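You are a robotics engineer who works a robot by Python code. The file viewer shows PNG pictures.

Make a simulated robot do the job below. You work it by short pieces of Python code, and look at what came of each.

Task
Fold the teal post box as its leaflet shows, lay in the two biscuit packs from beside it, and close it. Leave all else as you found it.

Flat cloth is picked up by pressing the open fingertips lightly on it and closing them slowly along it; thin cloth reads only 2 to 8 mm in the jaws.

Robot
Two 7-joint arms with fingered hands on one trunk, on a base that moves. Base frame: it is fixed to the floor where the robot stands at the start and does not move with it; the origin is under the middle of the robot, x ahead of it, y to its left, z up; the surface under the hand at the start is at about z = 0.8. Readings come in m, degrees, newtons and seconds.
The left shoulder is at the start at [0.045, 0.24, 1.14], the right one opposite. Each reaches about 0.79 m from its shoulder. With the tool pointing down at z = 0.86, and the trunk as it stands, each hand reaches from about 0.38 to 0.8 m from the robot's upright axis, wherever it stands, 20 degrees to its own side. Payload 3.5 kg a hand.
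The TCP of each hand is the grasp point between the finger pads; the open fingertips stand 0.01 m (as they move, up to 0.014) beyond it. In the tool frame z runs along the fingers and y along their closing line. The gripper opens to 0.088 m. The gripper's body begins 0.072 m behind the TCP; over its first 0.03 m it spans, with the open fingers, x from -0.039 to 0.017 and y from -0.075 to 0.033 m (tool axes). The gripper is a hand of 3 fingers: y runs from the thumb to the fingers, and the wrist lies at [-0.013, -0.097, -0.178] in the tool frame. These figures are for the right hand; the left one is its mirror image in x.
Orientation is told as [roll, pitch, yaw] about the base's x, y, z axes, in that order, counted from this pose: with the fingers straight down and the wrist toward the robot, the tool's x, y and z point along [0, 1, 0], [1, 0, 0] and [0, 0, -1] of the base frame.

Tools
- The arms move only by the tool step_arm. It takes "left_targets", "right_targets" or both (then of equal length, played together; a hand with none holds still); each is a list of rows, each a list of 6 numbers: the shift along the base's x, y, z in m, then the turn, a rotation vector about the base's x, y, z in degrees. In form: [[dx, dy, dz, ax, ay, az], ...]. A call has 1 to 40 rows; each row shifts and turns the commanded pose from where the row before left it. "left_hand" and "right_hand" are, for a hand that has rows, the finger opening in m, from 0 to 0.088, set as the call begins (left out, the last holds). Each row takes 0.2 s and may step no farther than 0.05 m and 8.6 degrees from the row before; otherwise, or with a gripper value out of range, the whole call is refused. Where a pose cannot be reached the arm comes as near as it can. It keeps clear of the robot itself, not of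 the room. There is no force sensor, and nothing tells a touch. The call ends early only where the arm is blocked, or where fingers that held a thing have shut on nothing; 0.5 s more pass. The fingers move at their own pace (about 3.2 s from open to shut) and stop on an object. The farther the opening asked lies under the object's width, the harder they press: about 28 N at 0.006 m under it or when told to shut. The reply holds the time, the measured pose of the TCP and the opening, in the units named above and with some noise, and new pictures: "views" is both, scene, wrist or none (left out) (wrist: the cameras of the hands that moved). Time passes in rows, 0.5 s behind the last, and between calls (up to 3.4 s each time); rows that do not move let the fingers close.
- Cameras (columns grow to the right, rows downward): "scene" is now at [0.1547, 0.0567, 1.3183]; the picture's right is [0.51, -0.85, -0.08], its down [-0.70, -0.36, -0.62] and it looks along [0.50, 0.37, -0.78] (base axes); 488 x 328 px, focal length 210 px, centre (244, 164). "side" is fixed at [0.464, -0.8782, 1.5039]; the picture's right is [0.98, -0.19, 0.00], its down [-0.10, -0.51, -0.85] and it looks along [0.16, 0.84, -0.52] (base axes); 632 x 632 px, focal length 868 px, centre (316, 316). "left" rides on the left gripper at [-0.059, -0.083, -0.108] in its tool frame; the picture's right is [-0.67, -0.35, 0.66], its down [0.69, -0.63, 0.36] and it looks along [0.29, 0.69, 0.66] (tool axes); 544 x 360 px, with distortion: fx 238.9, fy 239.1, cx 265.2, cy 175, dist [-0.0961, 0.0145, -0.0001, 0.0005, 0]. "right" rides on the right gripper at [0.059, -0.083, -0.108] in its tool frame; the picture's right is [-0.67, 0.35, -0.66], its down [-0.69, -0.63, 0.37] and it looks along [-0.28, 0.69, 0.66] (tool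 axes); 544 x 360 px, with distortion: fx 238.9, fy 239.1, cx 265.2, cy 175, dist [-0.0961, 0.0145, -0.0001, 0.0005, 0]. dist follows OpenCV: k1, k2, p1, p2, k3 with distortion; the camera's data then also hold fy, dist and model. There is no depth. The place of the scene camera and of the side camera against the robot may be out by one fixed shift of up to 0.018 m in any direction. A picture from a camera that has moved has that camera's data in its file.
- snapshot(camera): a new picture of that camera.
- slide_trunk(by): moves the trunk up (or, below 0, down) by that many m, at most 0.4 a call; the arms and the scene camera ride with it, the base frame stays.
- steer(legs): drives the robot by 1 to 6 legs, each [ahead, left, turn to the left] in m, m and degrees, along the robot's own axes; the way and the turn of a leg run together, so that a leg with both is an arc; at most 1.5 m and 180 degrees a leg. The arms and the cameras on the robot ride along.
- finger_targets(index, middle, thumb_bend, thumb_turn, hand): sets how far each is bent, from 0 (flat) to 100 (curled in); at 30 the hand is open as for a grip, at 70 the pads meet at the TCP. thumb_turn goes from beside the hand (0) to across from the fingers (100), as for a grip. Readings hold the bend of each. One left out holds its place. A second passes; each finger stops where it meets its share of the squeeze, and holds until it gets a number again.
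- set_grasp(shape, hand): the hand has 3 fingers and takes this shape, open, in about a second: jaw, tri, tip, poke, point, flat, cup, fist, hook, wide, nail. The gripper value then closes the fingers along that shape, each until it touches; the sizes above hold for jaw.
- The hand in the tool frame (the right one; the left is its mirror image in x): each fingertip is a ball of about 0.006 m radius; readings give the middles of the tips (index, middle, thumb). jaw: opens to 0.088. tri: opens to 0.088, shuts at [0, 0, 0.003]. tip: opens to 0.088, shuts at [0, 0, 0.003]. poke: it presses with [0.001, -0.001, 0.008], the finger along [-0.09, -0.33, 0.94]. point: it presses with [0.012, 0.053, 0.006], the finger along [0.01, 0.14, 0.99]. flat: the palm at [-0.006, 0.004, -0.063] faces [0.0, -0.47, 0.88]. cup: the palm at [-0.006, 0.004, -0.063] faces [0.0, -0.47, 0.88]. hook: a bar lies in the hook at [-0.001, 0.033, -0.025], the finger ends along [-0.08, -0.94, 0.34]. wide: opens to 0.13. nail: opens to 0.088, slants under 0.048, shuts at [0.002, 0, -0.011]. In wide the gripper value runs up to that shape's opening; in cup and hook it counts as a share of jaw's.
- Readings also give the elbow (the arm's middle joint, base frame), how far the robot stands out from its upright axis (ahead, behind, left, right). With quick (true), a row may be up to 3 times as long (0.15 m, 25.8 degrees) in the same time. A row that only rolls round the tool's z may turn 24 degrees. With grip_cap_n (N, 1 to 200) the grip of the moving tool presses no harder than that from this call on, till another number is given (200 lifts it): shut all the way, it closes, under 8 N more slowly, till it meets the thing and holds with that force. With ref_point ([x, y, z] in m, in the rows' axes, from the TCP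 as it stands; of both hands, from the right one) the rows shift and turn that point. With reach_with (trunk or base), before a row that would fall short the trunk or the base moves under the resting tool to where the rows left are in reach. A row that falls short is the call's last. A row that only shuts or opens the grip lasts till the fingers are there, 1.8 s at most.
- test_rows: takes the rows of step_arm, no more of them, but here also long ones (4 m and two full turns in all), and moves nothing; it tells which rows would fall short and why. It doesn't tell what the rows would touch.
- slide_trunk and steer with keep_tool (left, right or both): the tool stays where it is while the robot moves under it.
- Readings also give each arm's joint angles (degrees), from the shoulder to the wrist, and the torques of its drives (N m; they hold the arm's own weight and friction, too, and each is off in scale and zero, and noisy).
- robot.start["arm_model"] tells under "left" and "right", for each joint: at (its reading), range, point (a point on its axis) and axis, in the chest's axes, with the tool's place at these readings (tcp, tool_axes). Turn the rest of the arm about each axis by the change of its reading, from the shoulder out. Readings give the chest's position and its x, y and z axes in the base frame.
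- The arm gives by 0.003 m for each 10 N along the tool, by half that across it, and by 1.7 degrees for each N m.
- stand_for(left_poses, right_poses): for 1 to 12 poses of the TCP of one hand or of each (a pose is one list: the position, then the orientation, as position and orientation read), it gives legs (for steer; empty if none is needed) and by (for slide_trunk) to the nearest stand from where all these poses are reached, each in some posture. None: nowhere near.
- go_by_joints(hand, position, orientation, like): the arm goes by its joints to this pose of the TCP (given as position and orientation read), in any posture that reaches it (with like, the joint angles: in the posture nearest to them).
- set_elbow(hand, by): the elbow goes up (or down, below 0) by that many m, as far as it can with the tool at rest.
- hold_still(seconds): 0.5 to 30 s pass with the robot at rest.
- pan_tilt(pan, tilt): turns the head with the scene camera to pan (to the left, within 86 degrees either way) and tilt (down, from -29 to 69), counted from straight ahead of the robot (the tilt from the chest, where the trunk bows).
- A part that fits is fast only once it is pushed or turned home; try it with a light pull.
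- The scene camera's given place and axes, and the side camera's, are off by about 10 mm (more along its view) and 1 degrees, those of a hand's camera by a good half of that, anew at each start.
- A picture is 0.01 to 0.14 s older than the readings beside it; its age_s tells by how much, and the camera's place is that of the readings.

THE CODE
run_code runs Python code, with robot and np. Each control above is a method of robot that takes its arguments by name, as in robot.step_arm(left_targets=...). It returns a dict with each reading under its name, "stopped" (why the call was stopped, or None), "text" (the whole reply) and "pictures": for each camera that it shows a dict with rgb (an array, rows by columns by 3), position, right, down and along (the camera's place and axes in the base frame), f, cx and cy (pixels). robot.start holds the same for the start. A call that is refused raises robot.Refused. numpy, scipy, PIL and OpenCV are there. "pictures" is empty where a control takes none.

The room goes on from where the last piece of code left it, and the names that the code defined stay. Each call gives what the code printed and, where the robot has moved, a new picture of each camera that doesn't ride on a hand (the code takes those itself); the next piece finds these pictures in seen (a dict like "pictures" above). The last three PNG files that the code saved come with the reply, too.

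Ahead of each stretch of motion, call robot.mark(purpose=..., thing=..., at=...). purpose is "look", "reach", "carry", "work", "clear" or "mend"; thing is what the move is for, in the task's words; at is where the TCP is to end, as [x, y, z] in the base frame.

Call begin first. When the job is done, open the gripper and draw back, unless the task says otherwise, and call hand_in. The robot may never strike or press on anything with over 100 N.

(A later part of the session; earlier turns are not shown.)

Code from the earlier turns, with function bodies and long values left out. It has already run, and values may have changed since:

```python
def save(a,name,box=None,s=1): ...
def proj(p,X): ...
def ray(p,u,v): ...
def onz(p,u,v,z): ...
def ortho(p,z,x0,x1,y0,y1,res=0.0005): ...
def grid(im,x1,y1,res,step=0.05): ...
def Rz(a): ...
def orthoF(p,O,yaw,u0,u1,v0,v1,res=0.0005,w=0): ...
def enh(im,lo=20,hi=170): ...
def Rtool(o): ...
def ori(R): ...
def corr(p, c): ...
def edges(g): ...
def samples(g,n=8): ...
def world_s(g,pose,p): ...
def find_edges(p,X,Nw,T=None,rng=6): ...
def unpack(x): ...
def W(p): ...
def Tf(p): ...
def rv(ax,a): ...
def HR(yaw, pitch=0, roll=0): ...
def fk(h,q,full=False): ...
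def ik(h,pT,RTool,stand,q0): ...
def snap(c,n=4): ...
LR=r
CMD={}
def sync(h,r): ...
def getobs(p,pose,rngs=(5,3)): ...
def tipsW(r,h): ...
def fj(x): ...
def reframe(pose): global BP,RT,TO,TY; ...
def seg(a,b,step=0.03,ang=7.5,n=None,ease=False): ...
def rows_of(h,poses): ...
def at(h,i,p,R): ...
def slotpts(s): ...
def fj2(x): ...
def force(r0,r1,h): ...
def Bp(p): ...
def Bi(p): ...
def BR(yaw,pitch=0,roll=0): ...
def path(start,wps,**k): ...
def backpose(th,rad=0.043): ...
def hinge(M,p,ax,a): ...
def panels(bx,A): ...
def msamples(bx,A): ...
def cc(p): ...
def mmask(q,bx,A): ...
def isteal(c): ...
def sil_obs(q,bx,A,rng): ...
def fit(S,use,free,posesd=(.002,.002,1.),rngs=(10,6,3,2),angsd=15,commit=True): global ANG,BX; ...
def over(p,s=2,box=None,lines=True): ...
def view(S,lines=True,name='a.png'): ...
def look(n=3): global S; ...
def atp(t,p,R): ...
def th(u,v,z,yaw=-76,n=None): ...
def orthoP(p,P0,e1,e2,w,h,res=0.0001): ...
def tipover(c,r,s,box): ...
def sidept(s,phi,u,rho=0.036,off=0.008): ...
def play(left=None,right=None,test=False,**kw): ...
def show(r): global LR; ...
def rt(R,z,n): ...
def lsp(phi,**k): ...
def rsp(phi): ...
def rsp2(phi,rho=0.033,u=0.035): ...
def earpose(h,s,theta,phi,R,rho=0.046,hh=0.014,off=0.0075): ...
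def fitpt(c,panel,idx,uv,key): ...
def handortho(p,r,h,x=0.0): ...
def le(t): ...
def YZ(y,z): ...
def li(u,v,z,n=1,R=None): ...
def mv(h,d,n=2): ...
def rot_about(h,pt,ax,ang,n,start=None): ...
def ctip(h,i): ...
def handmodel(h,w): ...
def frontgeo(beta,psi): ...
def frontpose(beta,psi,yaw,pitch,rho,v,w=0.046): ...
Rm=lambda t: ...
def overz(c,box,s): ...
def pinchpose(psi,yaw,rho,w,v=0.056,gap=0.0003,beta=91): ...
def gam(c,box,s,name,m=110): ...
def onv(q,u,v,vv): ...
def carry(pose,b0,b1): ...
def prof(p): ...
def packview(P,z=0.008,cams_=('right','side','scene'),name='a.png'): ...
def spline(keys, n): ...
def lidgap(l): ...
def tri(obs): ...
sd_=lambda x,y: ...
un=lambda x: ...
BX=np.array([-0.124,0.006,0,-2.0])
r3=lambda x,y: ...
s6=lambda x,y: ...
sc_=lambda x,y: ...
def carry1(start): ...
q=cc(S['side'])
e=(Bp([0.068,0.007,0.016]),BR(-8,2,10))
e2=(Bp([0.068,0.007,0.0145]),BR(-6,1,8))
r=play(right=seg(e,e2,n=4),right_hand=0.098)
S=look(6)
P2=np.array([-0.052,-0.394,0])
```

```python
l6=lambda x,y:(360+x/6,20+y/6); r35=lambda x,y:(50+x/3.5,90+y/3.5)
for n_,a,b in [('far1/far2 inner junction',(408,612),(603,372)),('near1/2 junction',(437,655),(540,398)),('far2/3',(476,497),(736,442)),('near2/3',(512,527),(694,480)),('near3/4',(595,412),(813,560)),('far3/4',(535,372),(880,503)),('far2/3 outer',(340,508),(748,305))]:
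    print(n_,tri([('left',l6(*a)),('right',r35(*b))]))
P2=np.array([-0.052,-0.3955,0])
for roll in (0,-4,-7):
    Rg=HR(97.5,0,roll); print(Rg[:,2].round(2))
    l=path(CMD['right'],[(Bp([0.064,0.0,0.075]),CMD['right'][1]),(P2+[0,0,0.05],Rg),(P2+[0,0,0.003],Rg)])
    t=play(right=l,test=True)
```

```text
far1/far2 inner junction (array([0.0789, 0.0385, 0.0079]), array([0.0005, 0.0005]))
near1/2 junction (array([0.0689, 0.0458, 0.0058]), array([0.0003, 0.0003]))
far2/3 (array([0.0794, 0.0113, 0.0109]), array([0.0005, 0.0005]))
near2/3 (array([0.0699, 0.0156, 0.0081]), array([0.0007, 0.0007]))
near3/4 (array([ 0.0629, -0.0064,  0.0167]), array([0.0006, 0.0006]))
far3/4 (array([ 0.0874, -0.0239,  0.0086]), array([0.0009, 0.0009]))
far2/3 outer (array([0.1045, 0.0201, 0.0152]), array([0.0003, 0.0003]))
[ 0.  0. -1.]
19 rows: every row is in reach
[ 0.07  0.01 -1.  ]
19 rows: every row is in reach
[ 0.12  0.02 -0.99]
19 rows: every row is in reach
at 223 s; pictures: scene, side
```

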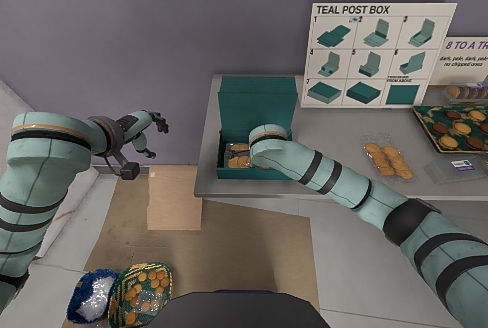

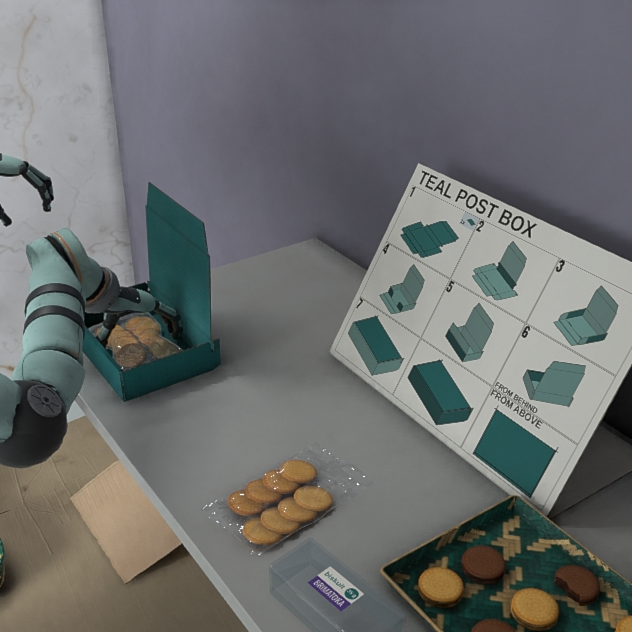

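```python
c=CMD['right'][0]; y0=-6+BX[3]
l=spline([(0,*c,y0,1,8),(0.13,*Bp([0.0685,0.004,0.062]),y0,1,8),(0.24,*Bp([0.058,-0.05,0.082]),8,0,6),(0.6,-0.062,-0.28,0.078,62,0,0),(0.88,P2[0],P2[1]+0.004,0.045,95,0,0),(1,P2[0],P2[1],0.02,97.5,0,0)],19)
robot.mark(purpose='reach',thing='second biscuit pack',at=W(P2+[0,0,0.009]).tolist())
t=play(right=l,test=True)
if t['text'].startswith('every'):
    r=play(right=l[:5])
    r=play(right=l[5:],right_hand=0.113)
    S=look(5); packview(P2,0.008); save(S['right']['rgb'],'b.png',None,2)
```

```text
19 rows: every row is in reach
t 224.2 stopped None []
  left err [-0.   3.2  0.3] w 0.0475 q [  29   39  -11  137   64 -108   65] tq [9.01, 4.34, 3.57, 2.05, -0.13, 0.14, 0.08]
    tips(box mm) [[23.8, 207.8, 164.4], [28.6, 221.5, 165.2], [-32.3, 227.8, 149.8]]
  right err [ 1.   1.3 -1. ] w 0.0996 q [ 50  39 -40 110  64 -96  80] tq [11.51, 2.7, 7.66, 3.39, -0.23, 0.07, 0.03]
    tips(box mm) [[111.3, -45.6, 82.2], [114.3, -59.1, 79.3], [4.1, -74.2, 83.1]]
t 228.0 stopped None []
  left err [0.1 2.7 0.4] w 0.0475 q [  29   39  -11  137   64 -108   65] tq [8.84, 4.91, 3.79, 2.09, -0.16, 0.23, 0.04]
    tips(box mm) [[23.9, 207.3, 164.6], [28.7, 221.0, 165.3], [-32.1, 227.3, 149.8]]
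  right err [ 0.5 -0.6  0.2] w 0.1124 q [  56   52  -26   35  135 -121  -70] tq [13.62, 5.96, 4.33, 2.18, 0.46, 0.11, -0.05]
    tips(box mm) [[57.6, -330.3, 24.7], [71.1, -328.7, 24.1], [78.8, -453.2, 26.1]]
at 228 s; pictures: scene, side, a.png, b.png
```

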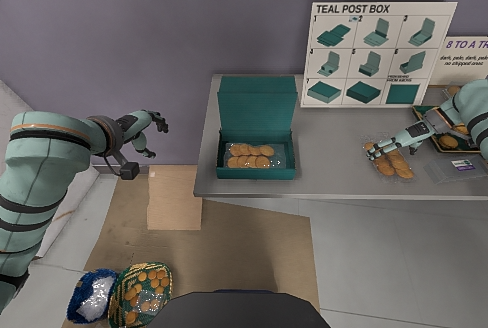

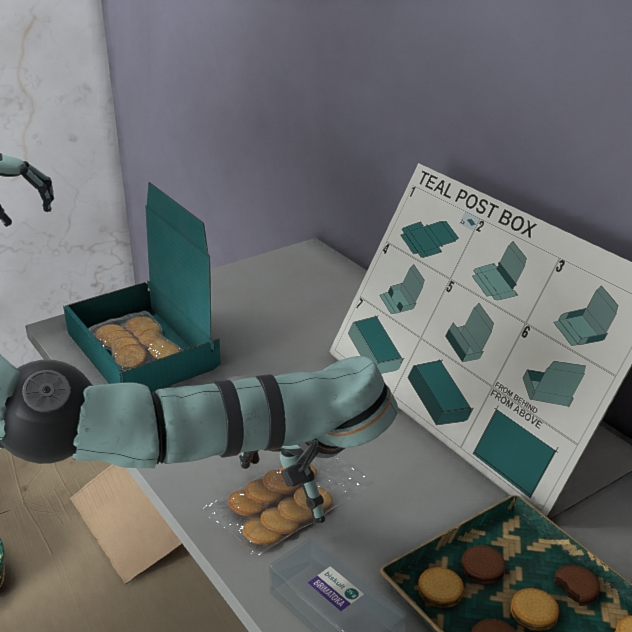

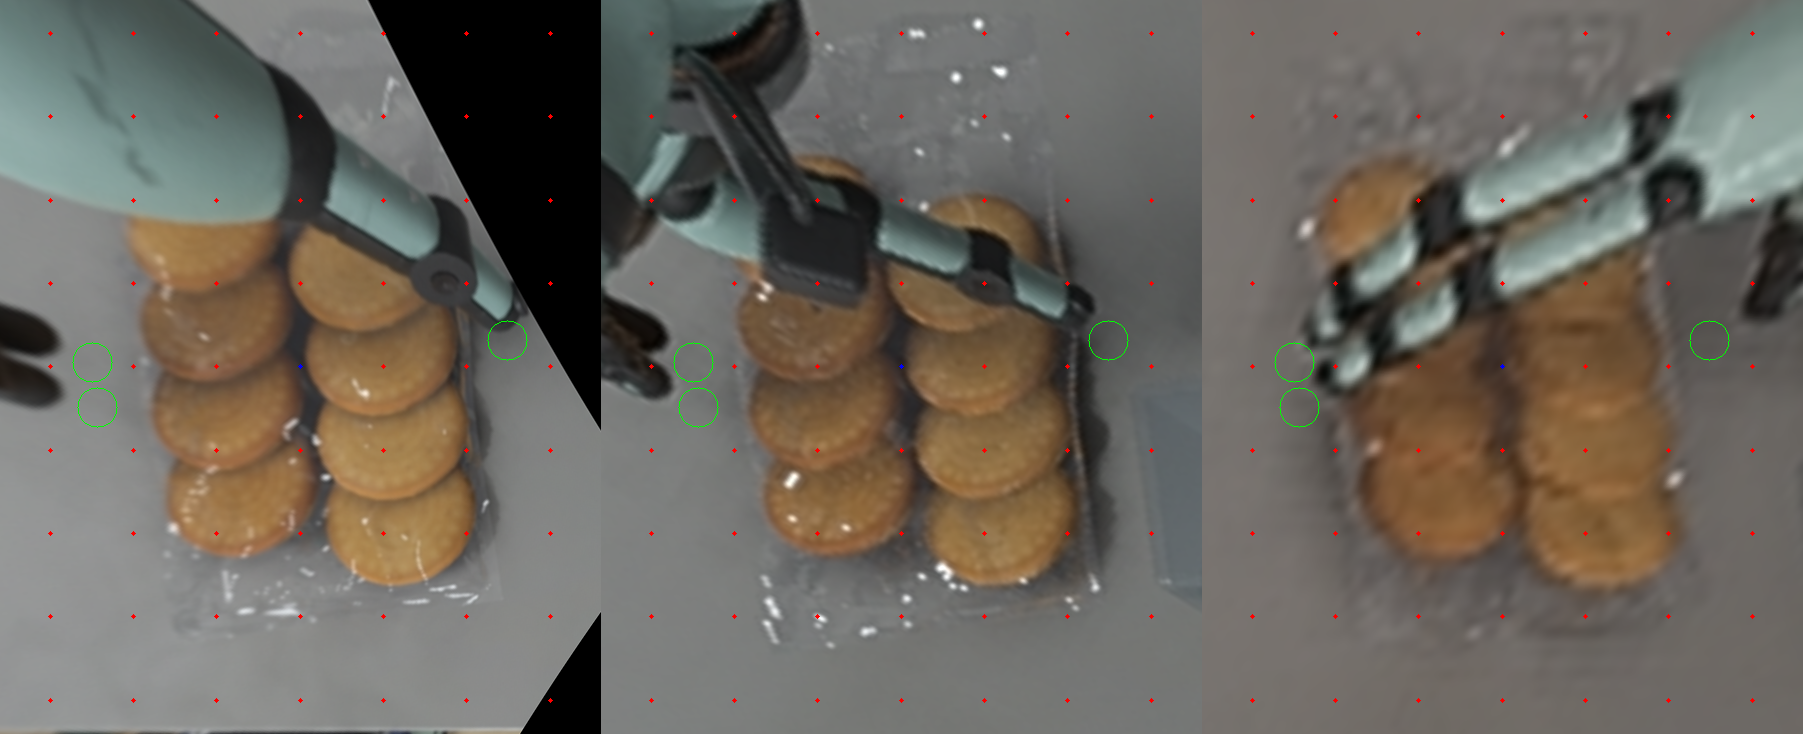

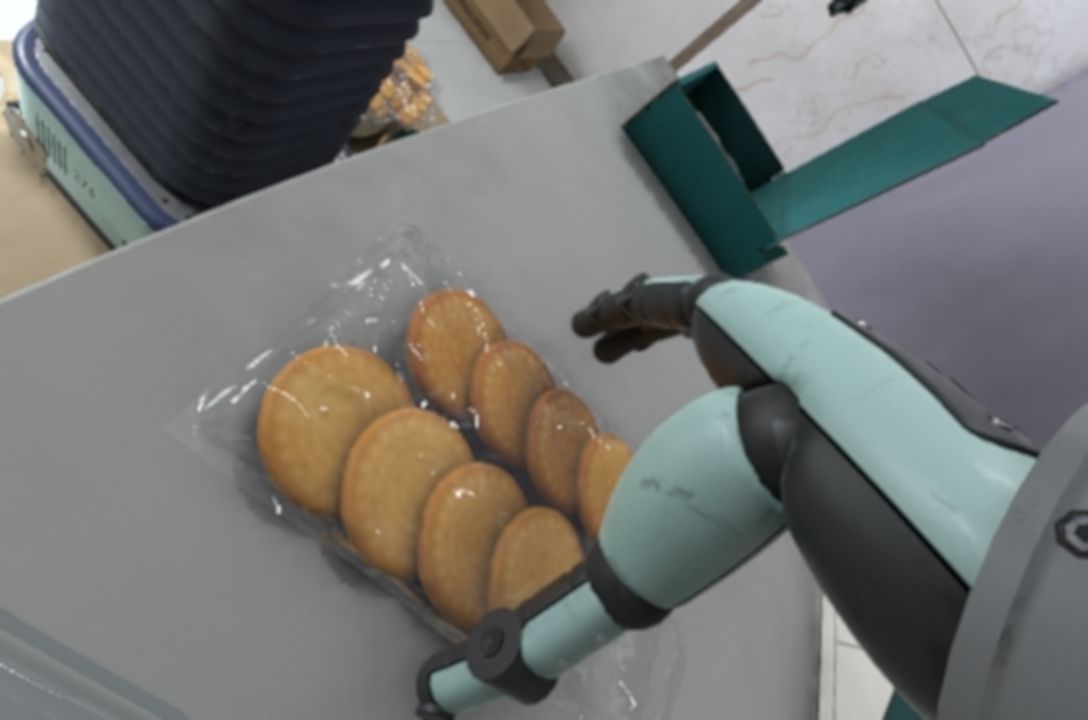

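```python
g=(P2+[0.001,-0.001,0.0088],HR(97.5,0,0))
r0=LR
r=play(right=seg(CMD['right'],g,n=1))
r=play(right=[g],right_hand=0.060,grip_cap_n=12)
print(r['right_bend'],r['right_fingertips'],force(r0,r,'right'))
S=look(3); save(S['right']['rgb'],'a.png',None,2.5); gam('side',(190,420,390,570),6,'b.png',220)
```

```text
t 228.6 stopped None []
  left err [0.3 2.7 0.3] w 0.0475 q [  29   39  -11  137   64 -108   65] tq [8.69, 4.66, 3.59, 2.67, -0.15, 0.25, 0.09]
    tips(box mm) [[24.1, 207.3, 164.5], [28.9, 221.0, 165.2], [-31.9, 227.3, 149.7]]
  right err [0.2 0.5 0.6] w 0.1124 q [  57   50  -26   31  134 -120  -72] tq [14.01, 6.16, 3.98, 2.48, 0.33, 0.07, 0.03]
    tips(box mm) [[58.6, -330.1, 14.0], [72.0, -328.6, 13.4], [79.3, -453.1, 15.2]]
t 230.5 stopped None []
  left err [-0.2  2.9  0.4] w 0.0475 q [  29   39  -11  137   64 -108   65] tq [8.63, 4.39, 3.61, 2.21, -0.17, 0.14, 0.05]
    tips(box mm) [[23.5, 207.5, 164.6], [28.4, 221.2, 165.3], [-32.4, 227.6, 149.8]]
  right err [-0.2  0.8  2.2] w 0.0405 q [  57   50  -26   32  133 -120  -72] tq [10.62, 5.02, 3.11, 2.03, 0.1, 0.17, -0.1]
    tips(box mm) [[63.0, -369.7, 8.2], [75.6, -360.6, 7.4], [73.7, -413.6, 10.3]]
[55.0, 48.0, 51.0, 100.0] [[0.0052, 0.0224, 0.0027], [-0.0085, 0.0297, 0.0036], [0.0006, -0.0226, 0.0008]] [ 0.9  0.1 -5.5]
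at 231 s; pictures: scene, side, a.png, b.png
```

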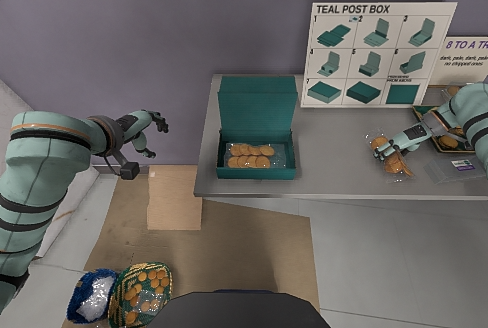

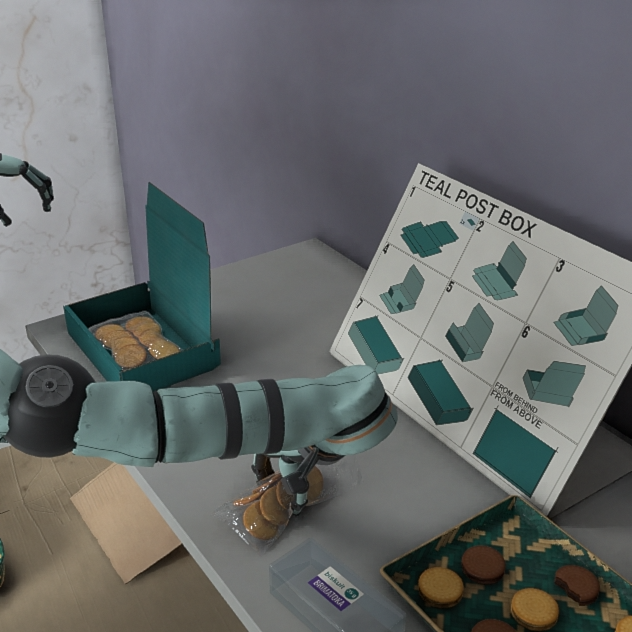

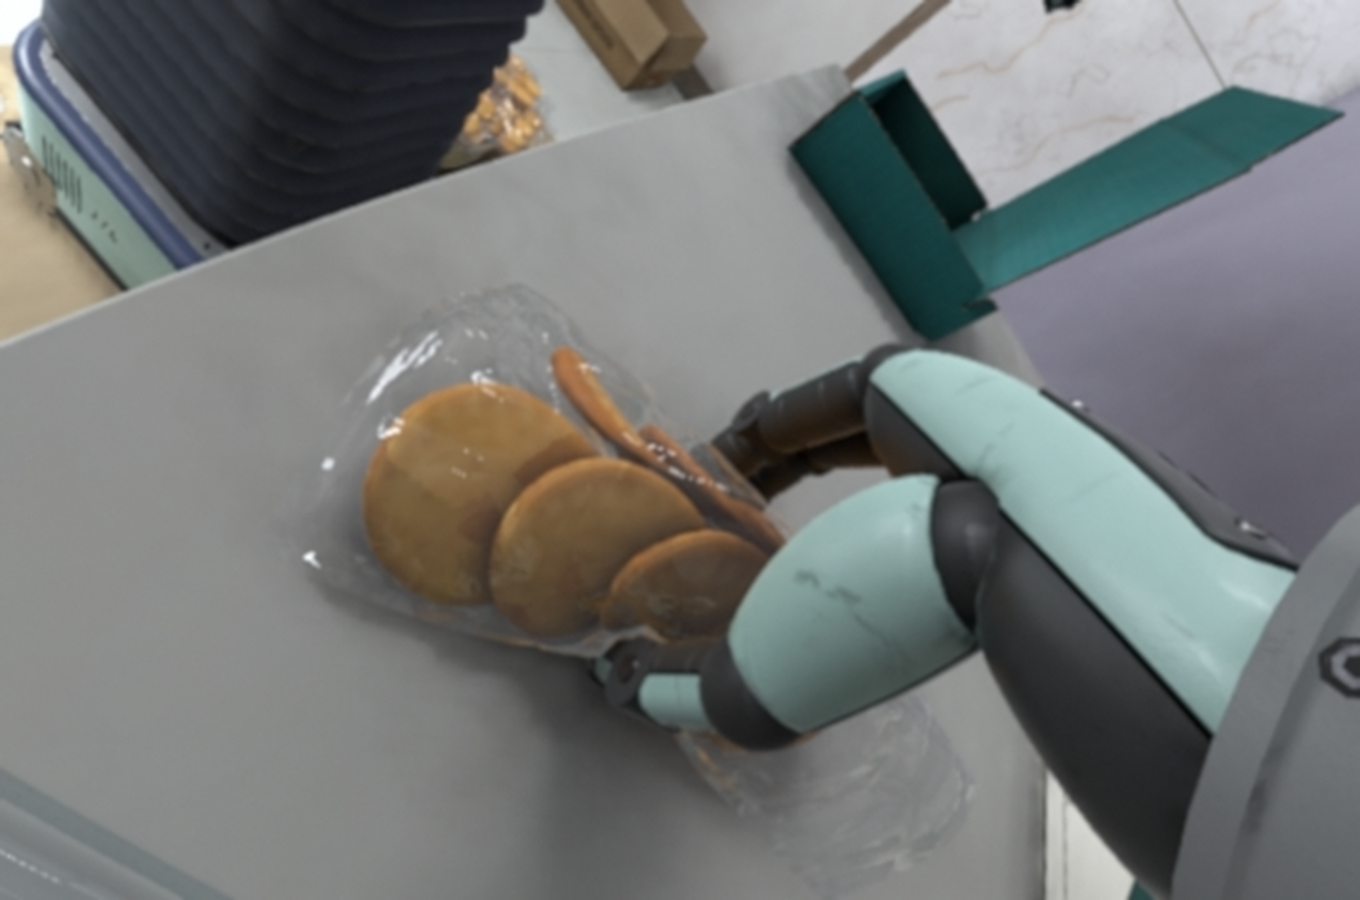

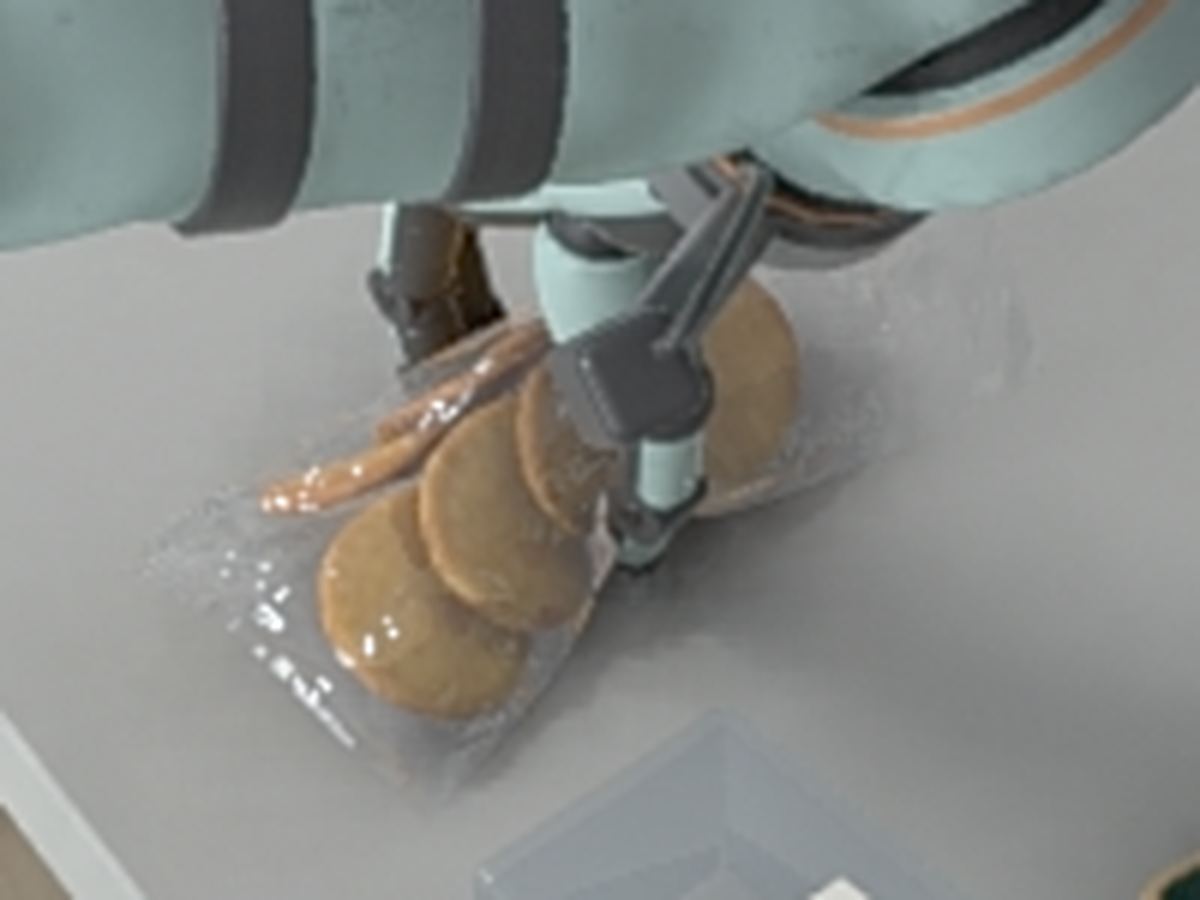

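```python
c=CMD['right'][0]; e=Bp([0.069,0.008,0.066])
l=spline([(0,*c,97.5,0,0),(0.14,-0.056,-0.375,0.04,90,0,0),(0.42,-0.06,-0.27,0.06,55,0,1),(0.62,-0.058,-0.18,0.098,30,0,3),(0.88,-0.052,-0.025,0.095,4,0,5),(1,*e,BX[3],0,5)],17)
print(lidgap(l))
robot.mark(purpose='carry',thing='second biscuit pack',at=W(Bp([0.069,0.008,0.028])).tolist())
r=play(right=l)
print(r['right_bend'],r['right_fingertips'])
S=look(1); view(S,False)
```

```text
[0.218 0.213 0.207 0.193 0.173 0.15  0.125 0.101 0.078 0.057 0.038 0.022
 0.012 0.008 0.01  0.012 0.014]
t 234.9 stopped None []
  left err [0.3 3.6 0.1] w 0.0475 q [  29   39  -11  137   64 -108   65] tq [8.32, 4.62, 3.55, 2.37, -0.16, 0.26, -0.02]
    tips(box mm) [[24.0, 208.2, 164.3], [28.9, 221.9, 165.0], [-31.9, 228.2, 149.5]]
  right err [-1.1  2.4  0.5] w 0.0323 q [  60   28  -52  101   59 -105  104] tq [13.06, 1.37, 7.52, 3.36, -0.61, 0.06, -0.05]
    tips(box mm) [[87.9, 15.5, 62.7], [91.3, 1.8, 62.1], [43.7, 10.8, 63.7]]
[57.0, 54.0, 56.0, 100.0] [[0.0047, 0.02, 0.0043], [-0.009, 0.0234, 0.0037], [0.0001, -0.0242, 0.0029]]
at 235 s; pictures: scene, side, a.png
```

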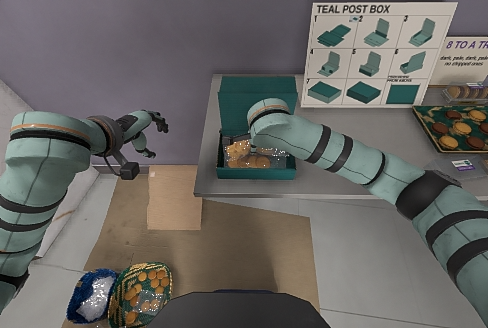

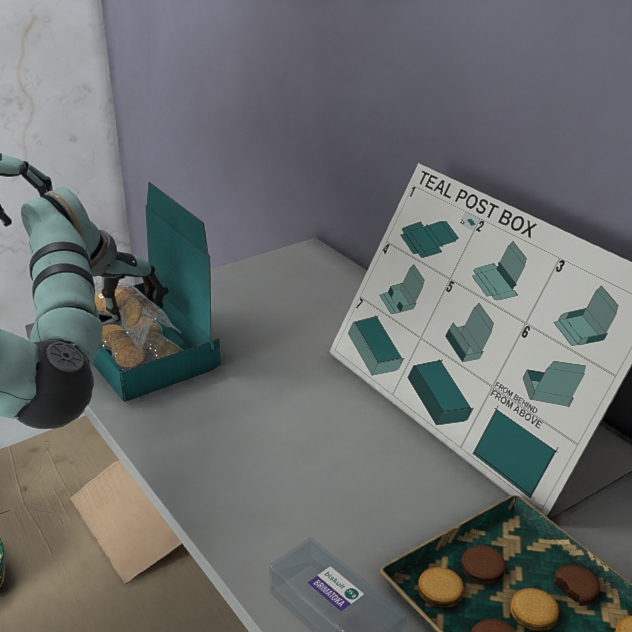

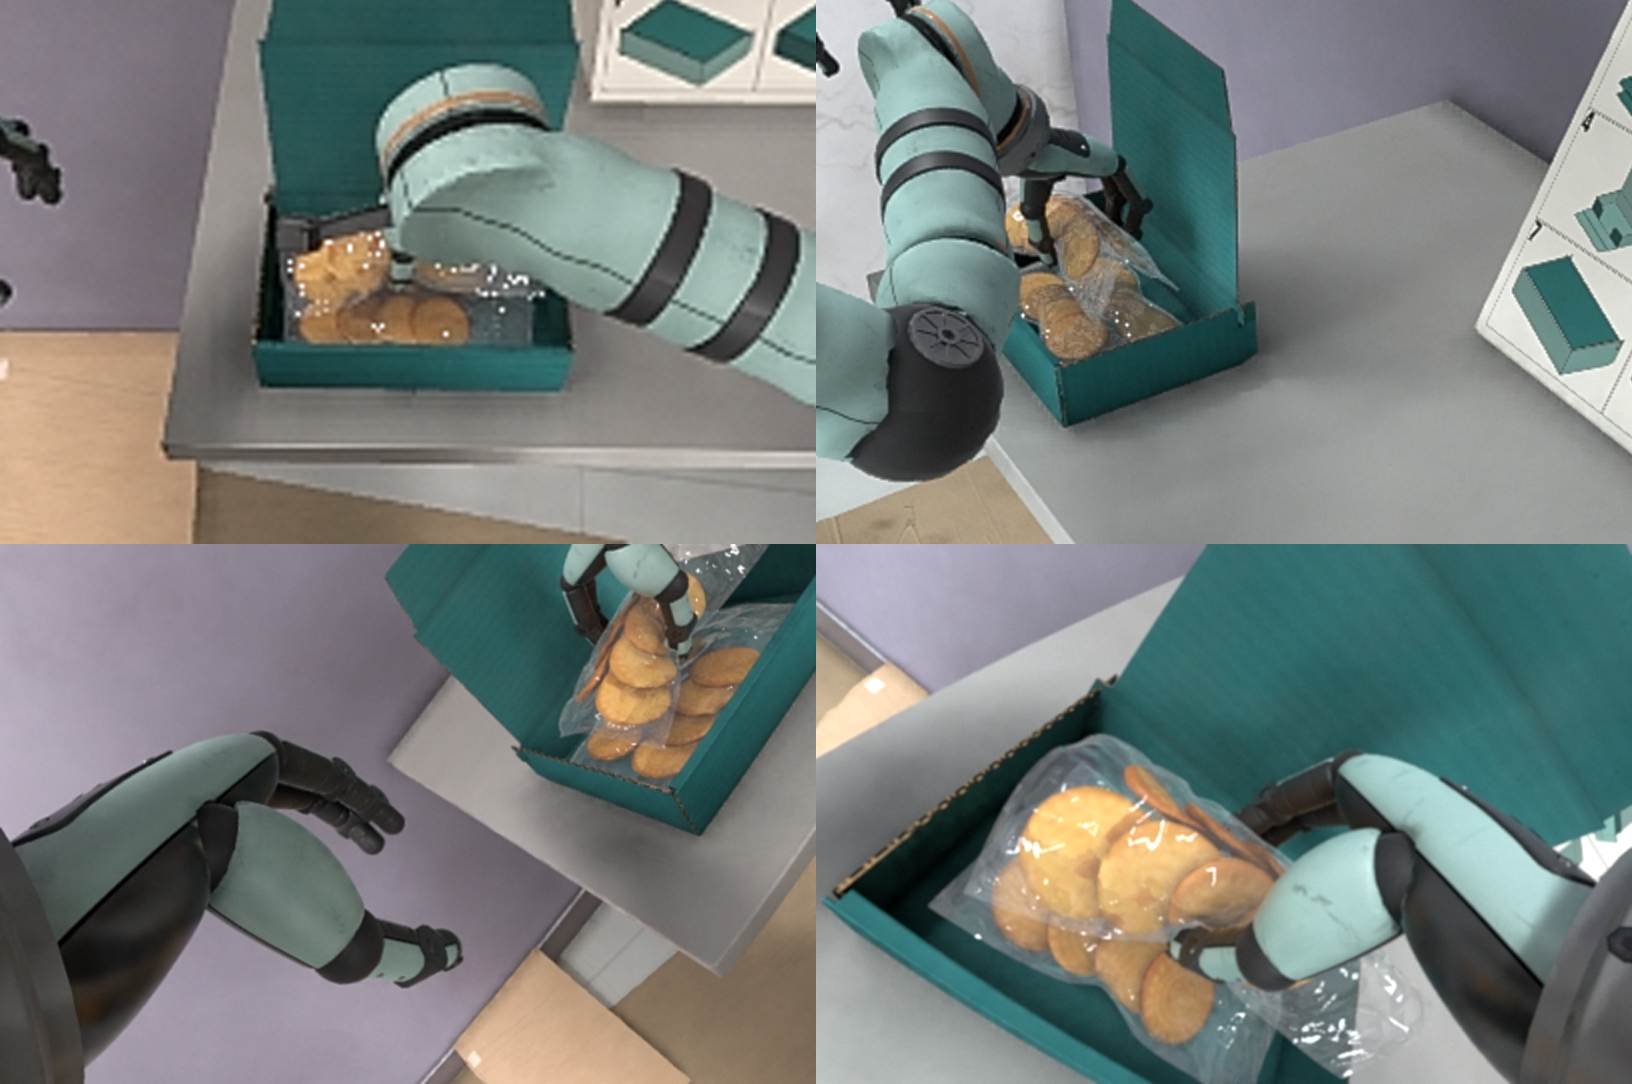

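```python
e=(Bp([0.069,0.008,0.030]),BR(-1,0,3))
r=play(right=seg(CMD['right'],e,n=3))
robot.mark(purpose='clear',thing='second biscuit pack',at=W(e[0]+[0,0,0.05]).tolist())
e2=(Bp([0.0685,0.008,0.028]),BR(-1,0,3))
r=play(right=seg(e,e2,n=4),right_hand=0.099)
print(r['right_bend'],r['right_fingertips'])
S=look(3); view(S,False)
```

```text
t 236.8 stopped None []
  left err [0.2 3.5 0.1] w 0.0475 q [  29   39  -11  137   64 -108   65] tq [8.63, 4.58, 3.82, 2.42, -0.11, 0.19, 0.08]
    tips(box mm) [[24.0, 208.1, 164.3], [28.8, 221.8, 165.0], [-32.0, 228.1, 149.5]]
  right err [-0.1 -0.3 -0.1] w 0.0323 q [  58   27  -55   97   53 -102  103] tq [13.37, 1.4, 7.33, 3.53, -0.48, 0.01, -0.05]
    tips(box mm) [[89.0, 12.2, 25.8], [92.2, -1.5, 25.8], [44.7, 8.4, 27.1]]
t 238.9 stopped None []
  left err [0.2 3.5 0.1] w 0.0475 q [  29   39  -11  137   64 -108   65] tq [8.47, 4.69, 3.42, 2.31, -0.17, 0.22, 0.06]
    tips(box mm) [[24.0, 208.1, 164.3], [28.8, 221.8, 165.0], [-32.0, 228.1, 149.5]]
  right err [-1.1 -0.8  0.8] w 0.1003 q [  58   27  -55   97   53 -102  103] tq [13.07, 1.14, 7.07, 3.56, -0.61, 0.04, -0.06]
    tips(box mm) [[122.5, 11.9, 29.9], [123.5, -2.3, 28.1], [11.3, 8.0, 30.8]]
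[27.0, 26.0, 10.0, 98.0] [[0.0057, 0.055, -0.0009], [-0.0086, 0.0562, 0.0002], [-0.0001, -0.0562, -0.0019]]
at 239 s; pictures: scene, side, a.png
```

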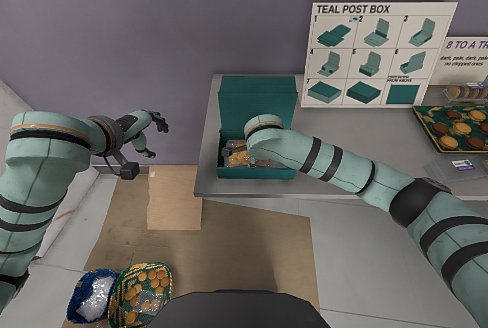

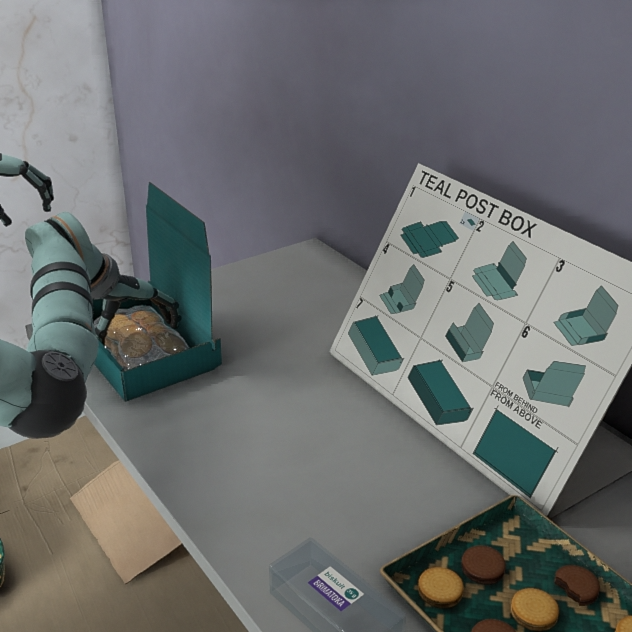

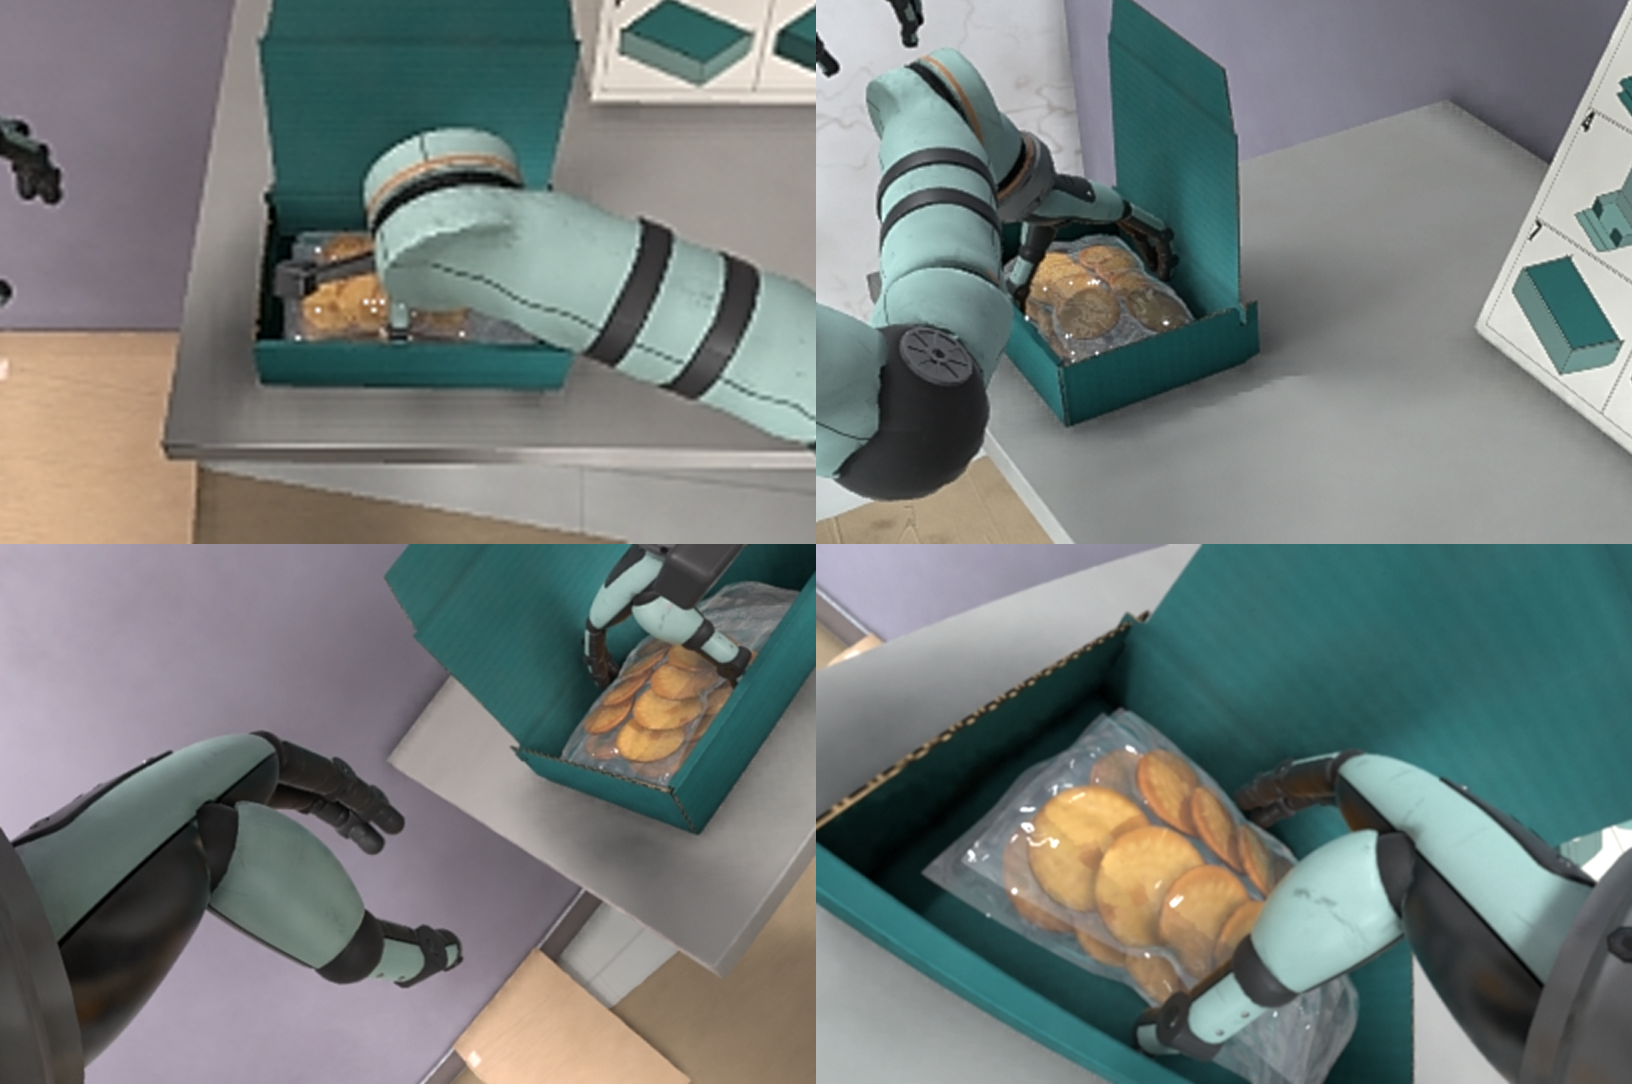

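```python
S=look(6)
fit(S,['scene','side','left'],['back','lid'],rngs=(4,3,2))
gam('left',(360,20,544,170),6,'b.png',255); gam('right',(50,90,400,360),3.5,'c.png',255); gam('side',(85,280,225,405),8,'a.png',200)
```

```text
n {'scene': 149, 'side': 80, 'left': 76} rms 0.6 BX [-0.1179 -0.0044  0.     -0.3513] {'back': '88.6+-0.5', 'lid': '-1.1+-0.6'}
at 239 s; pictures: b.png, c.png, a.png
```

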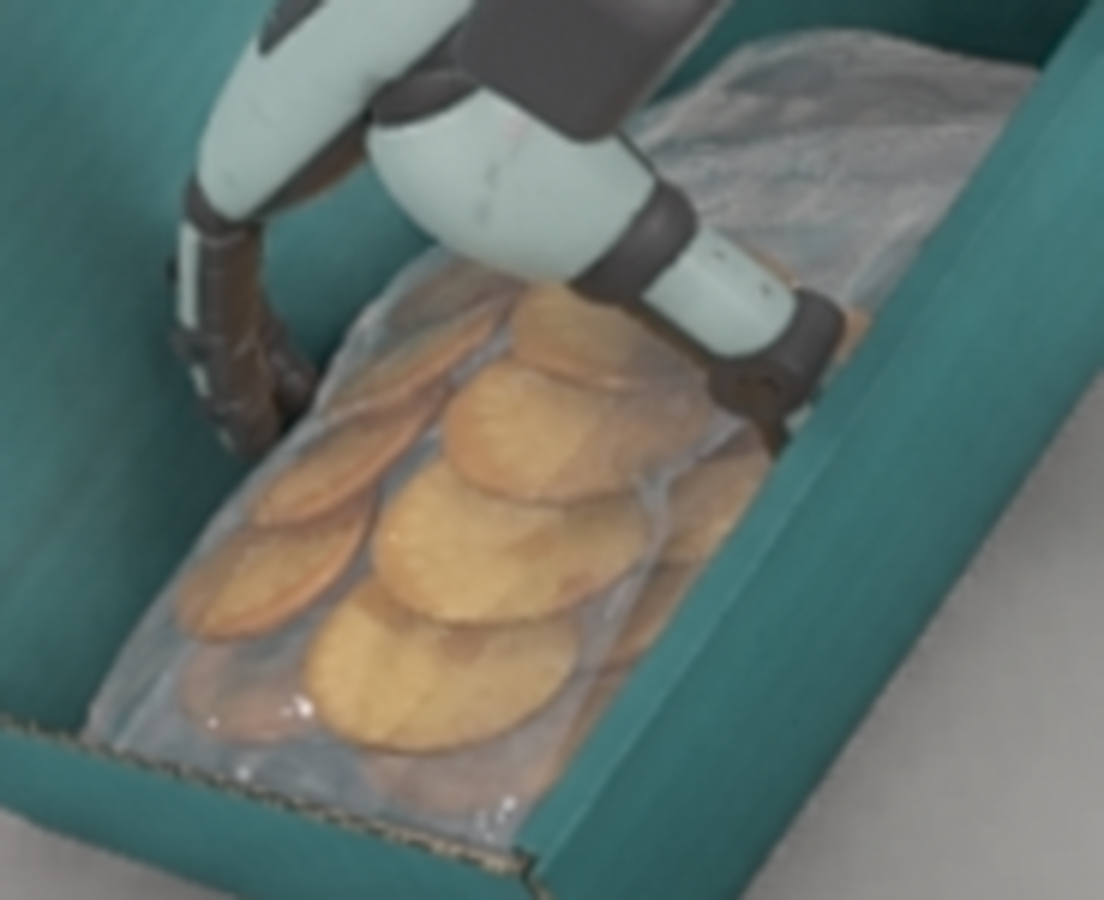

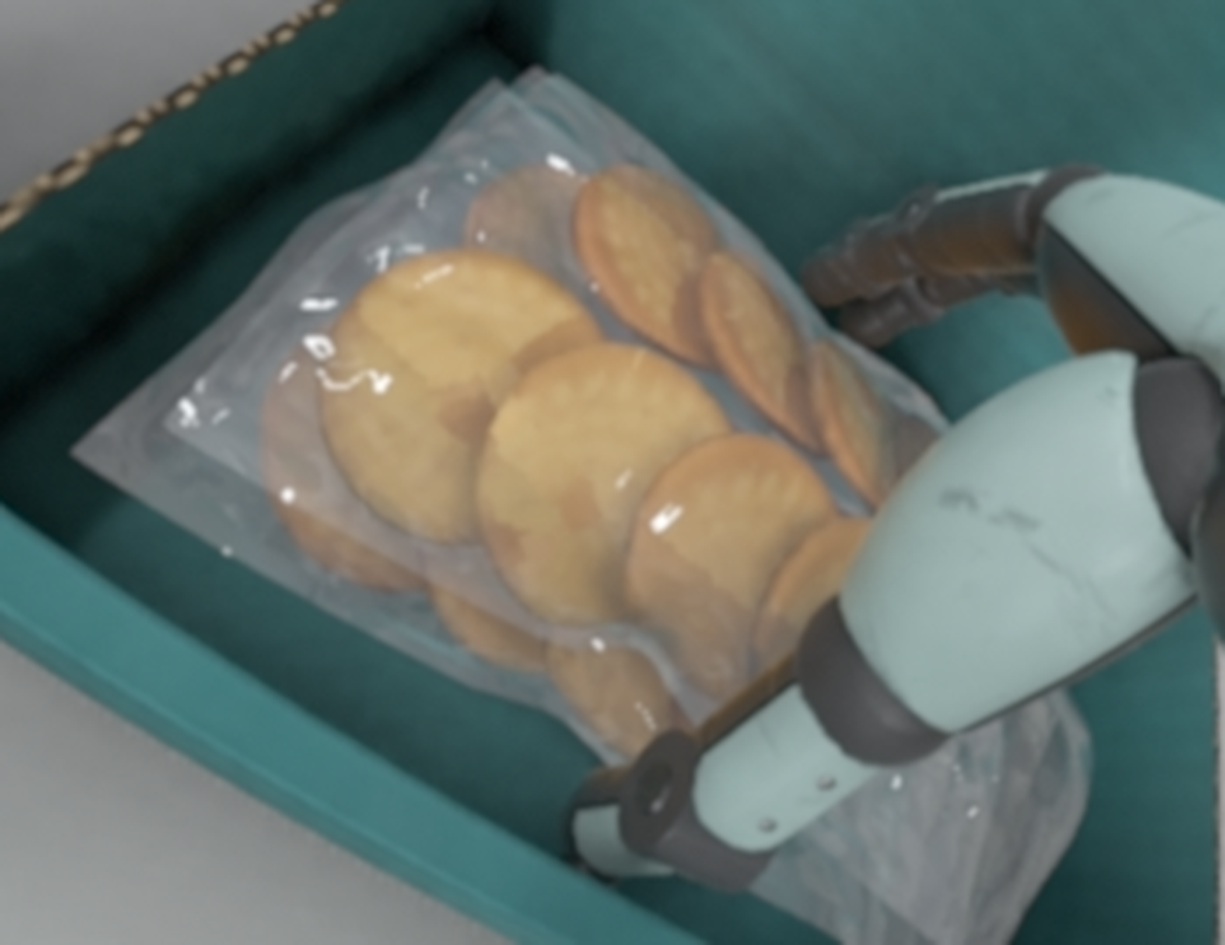

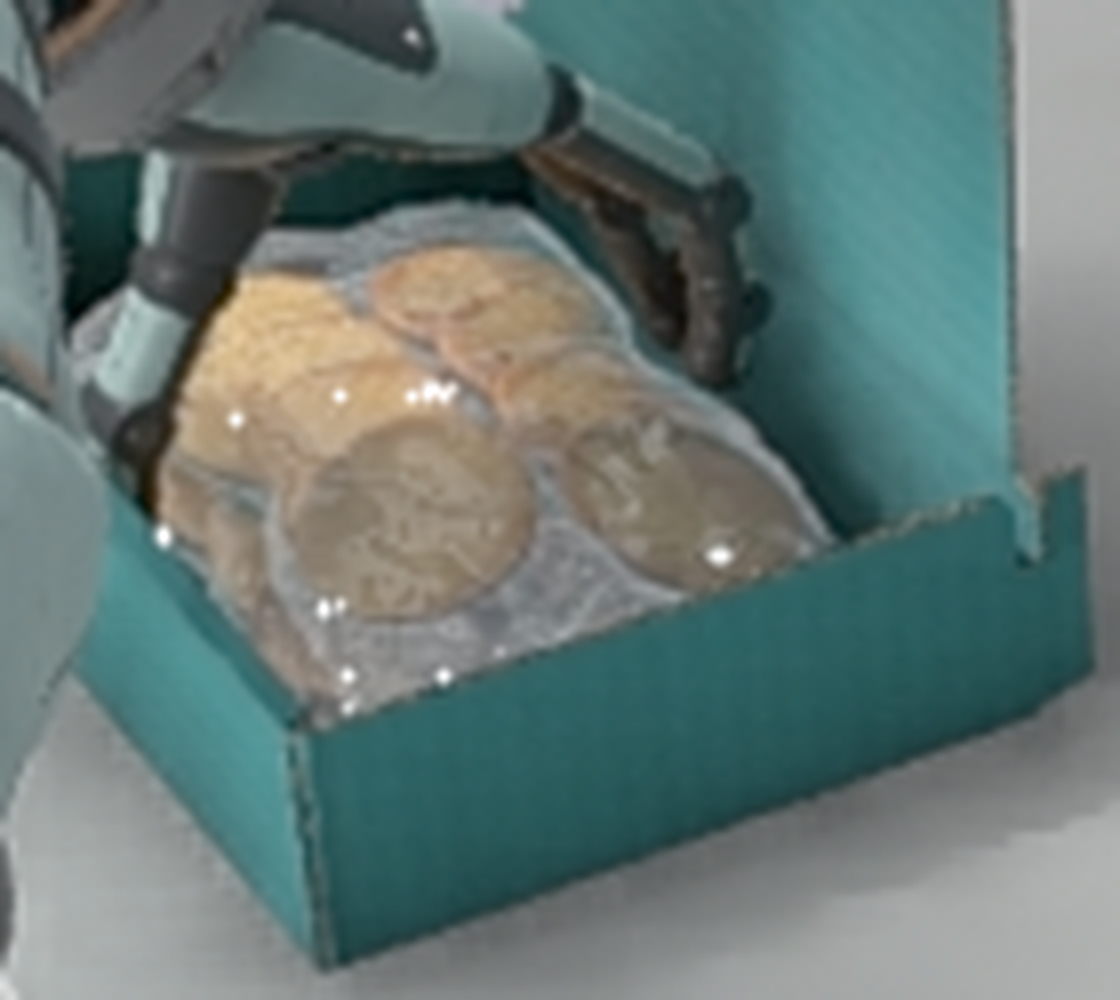

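```python
for n_,a,b in [('far1/2',(378,480),(712,365)),('near1/2',(375,575),(603,342)),('far2/3',(450,385),(826,455)),('near2/3',(447,457),(735,435)),('near3/4',(515,358),(840,515)),('near1 centre',(440,665),(455,395))]:
    print(n_,tri([('left',l6(*a)),('right',r35(*b))]))
s8=lambda x,y:(85+x/8,280+y/8)
print(tri([('left',l6(515,358)),('side',s8(465,415))]))
```

```text
far1/2 (array([0.079 , 0.0281, 0.0363]), array([0.0008, 0.0008]))
near1/2 (array([0.0734, 0.0441, 0.0286]), array([0.0004, 0.0004]))
far2/3 (array([ 0.0899, -0.0065,  0.0247]), array([0.0005, 0.0005]))
near2/3 (array([0.076 , 0.0153, 0.0287]), array([0.0003, 0.0003]))
near3/4 (array([ 0.0816, -0.0151,  0.0232]), array([0.0003, 0.0003]))
near1 centre (array([0.0527, 0.0577, 0.0235]), array([0.0011, 0.0011]))
(array([ 0.0732, -0.0051,  0.0341]), array([0.0009, 0.0009]))
at 239 s; pictures: none, as the robot has not moved
```

```python
robot.mark(purpose='reach',thing='lid of the post box',at=W(Bp([0.035,0.17,0.04])).tolist())
r=robot.set_grasp(shape='flat',hand='left'); show(r)
print(r['left_bend'],r['left_fingertips'])
S=look(3); save(S['left']['rgb'],'a.png',None,2)
r=robot.snapshot(camera='left'); print(r['left_bend'],r['left_fingertips'])
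```

```text
t 240.0 stopped None []
  left err [0.2 3.4 0.2] w 0.0808 q [  29   39  -11  137   64 -108   65] tq [8.07, 4.77, 3.54, 2.45, -0.19, 0.27, 0.04]
    tips(box mm) [[62.8, 193.9, 197.6], [75.1, 210.2, 192.8], [17.0, 175.5, 206.8]]
  right err [-1.  -0.9  0.8] w 0.1003 q [  58   27  -55   97   53 -102  103] tq [13.59, 0.73, 6.97, 3.35, -0.55, 0.01, -0.07]
    tips(box mm) [[121.9, 11.9, 29.9], [122.8, -2.4, 28.1], [10.6, 8.3, 30.8]]
[2.0, 5.0, 72.0, 22.0] [[-0.0094, 0.0784, -0.0178], [0.0095, 0.0846, -0.0112], [-0.0389, 0.0425, -0.0368]]
Traceback (most recent call last):
  File "code115", line 5, in <module>
    r=robot.snapshot(camera='left'); print(r['left_bend'],r['left_fingertips'])
                                           ~^^^^^^^^^^^^^
KeyError: 'left_bend'
at 240 s; pictures: scene, side, a.png
```

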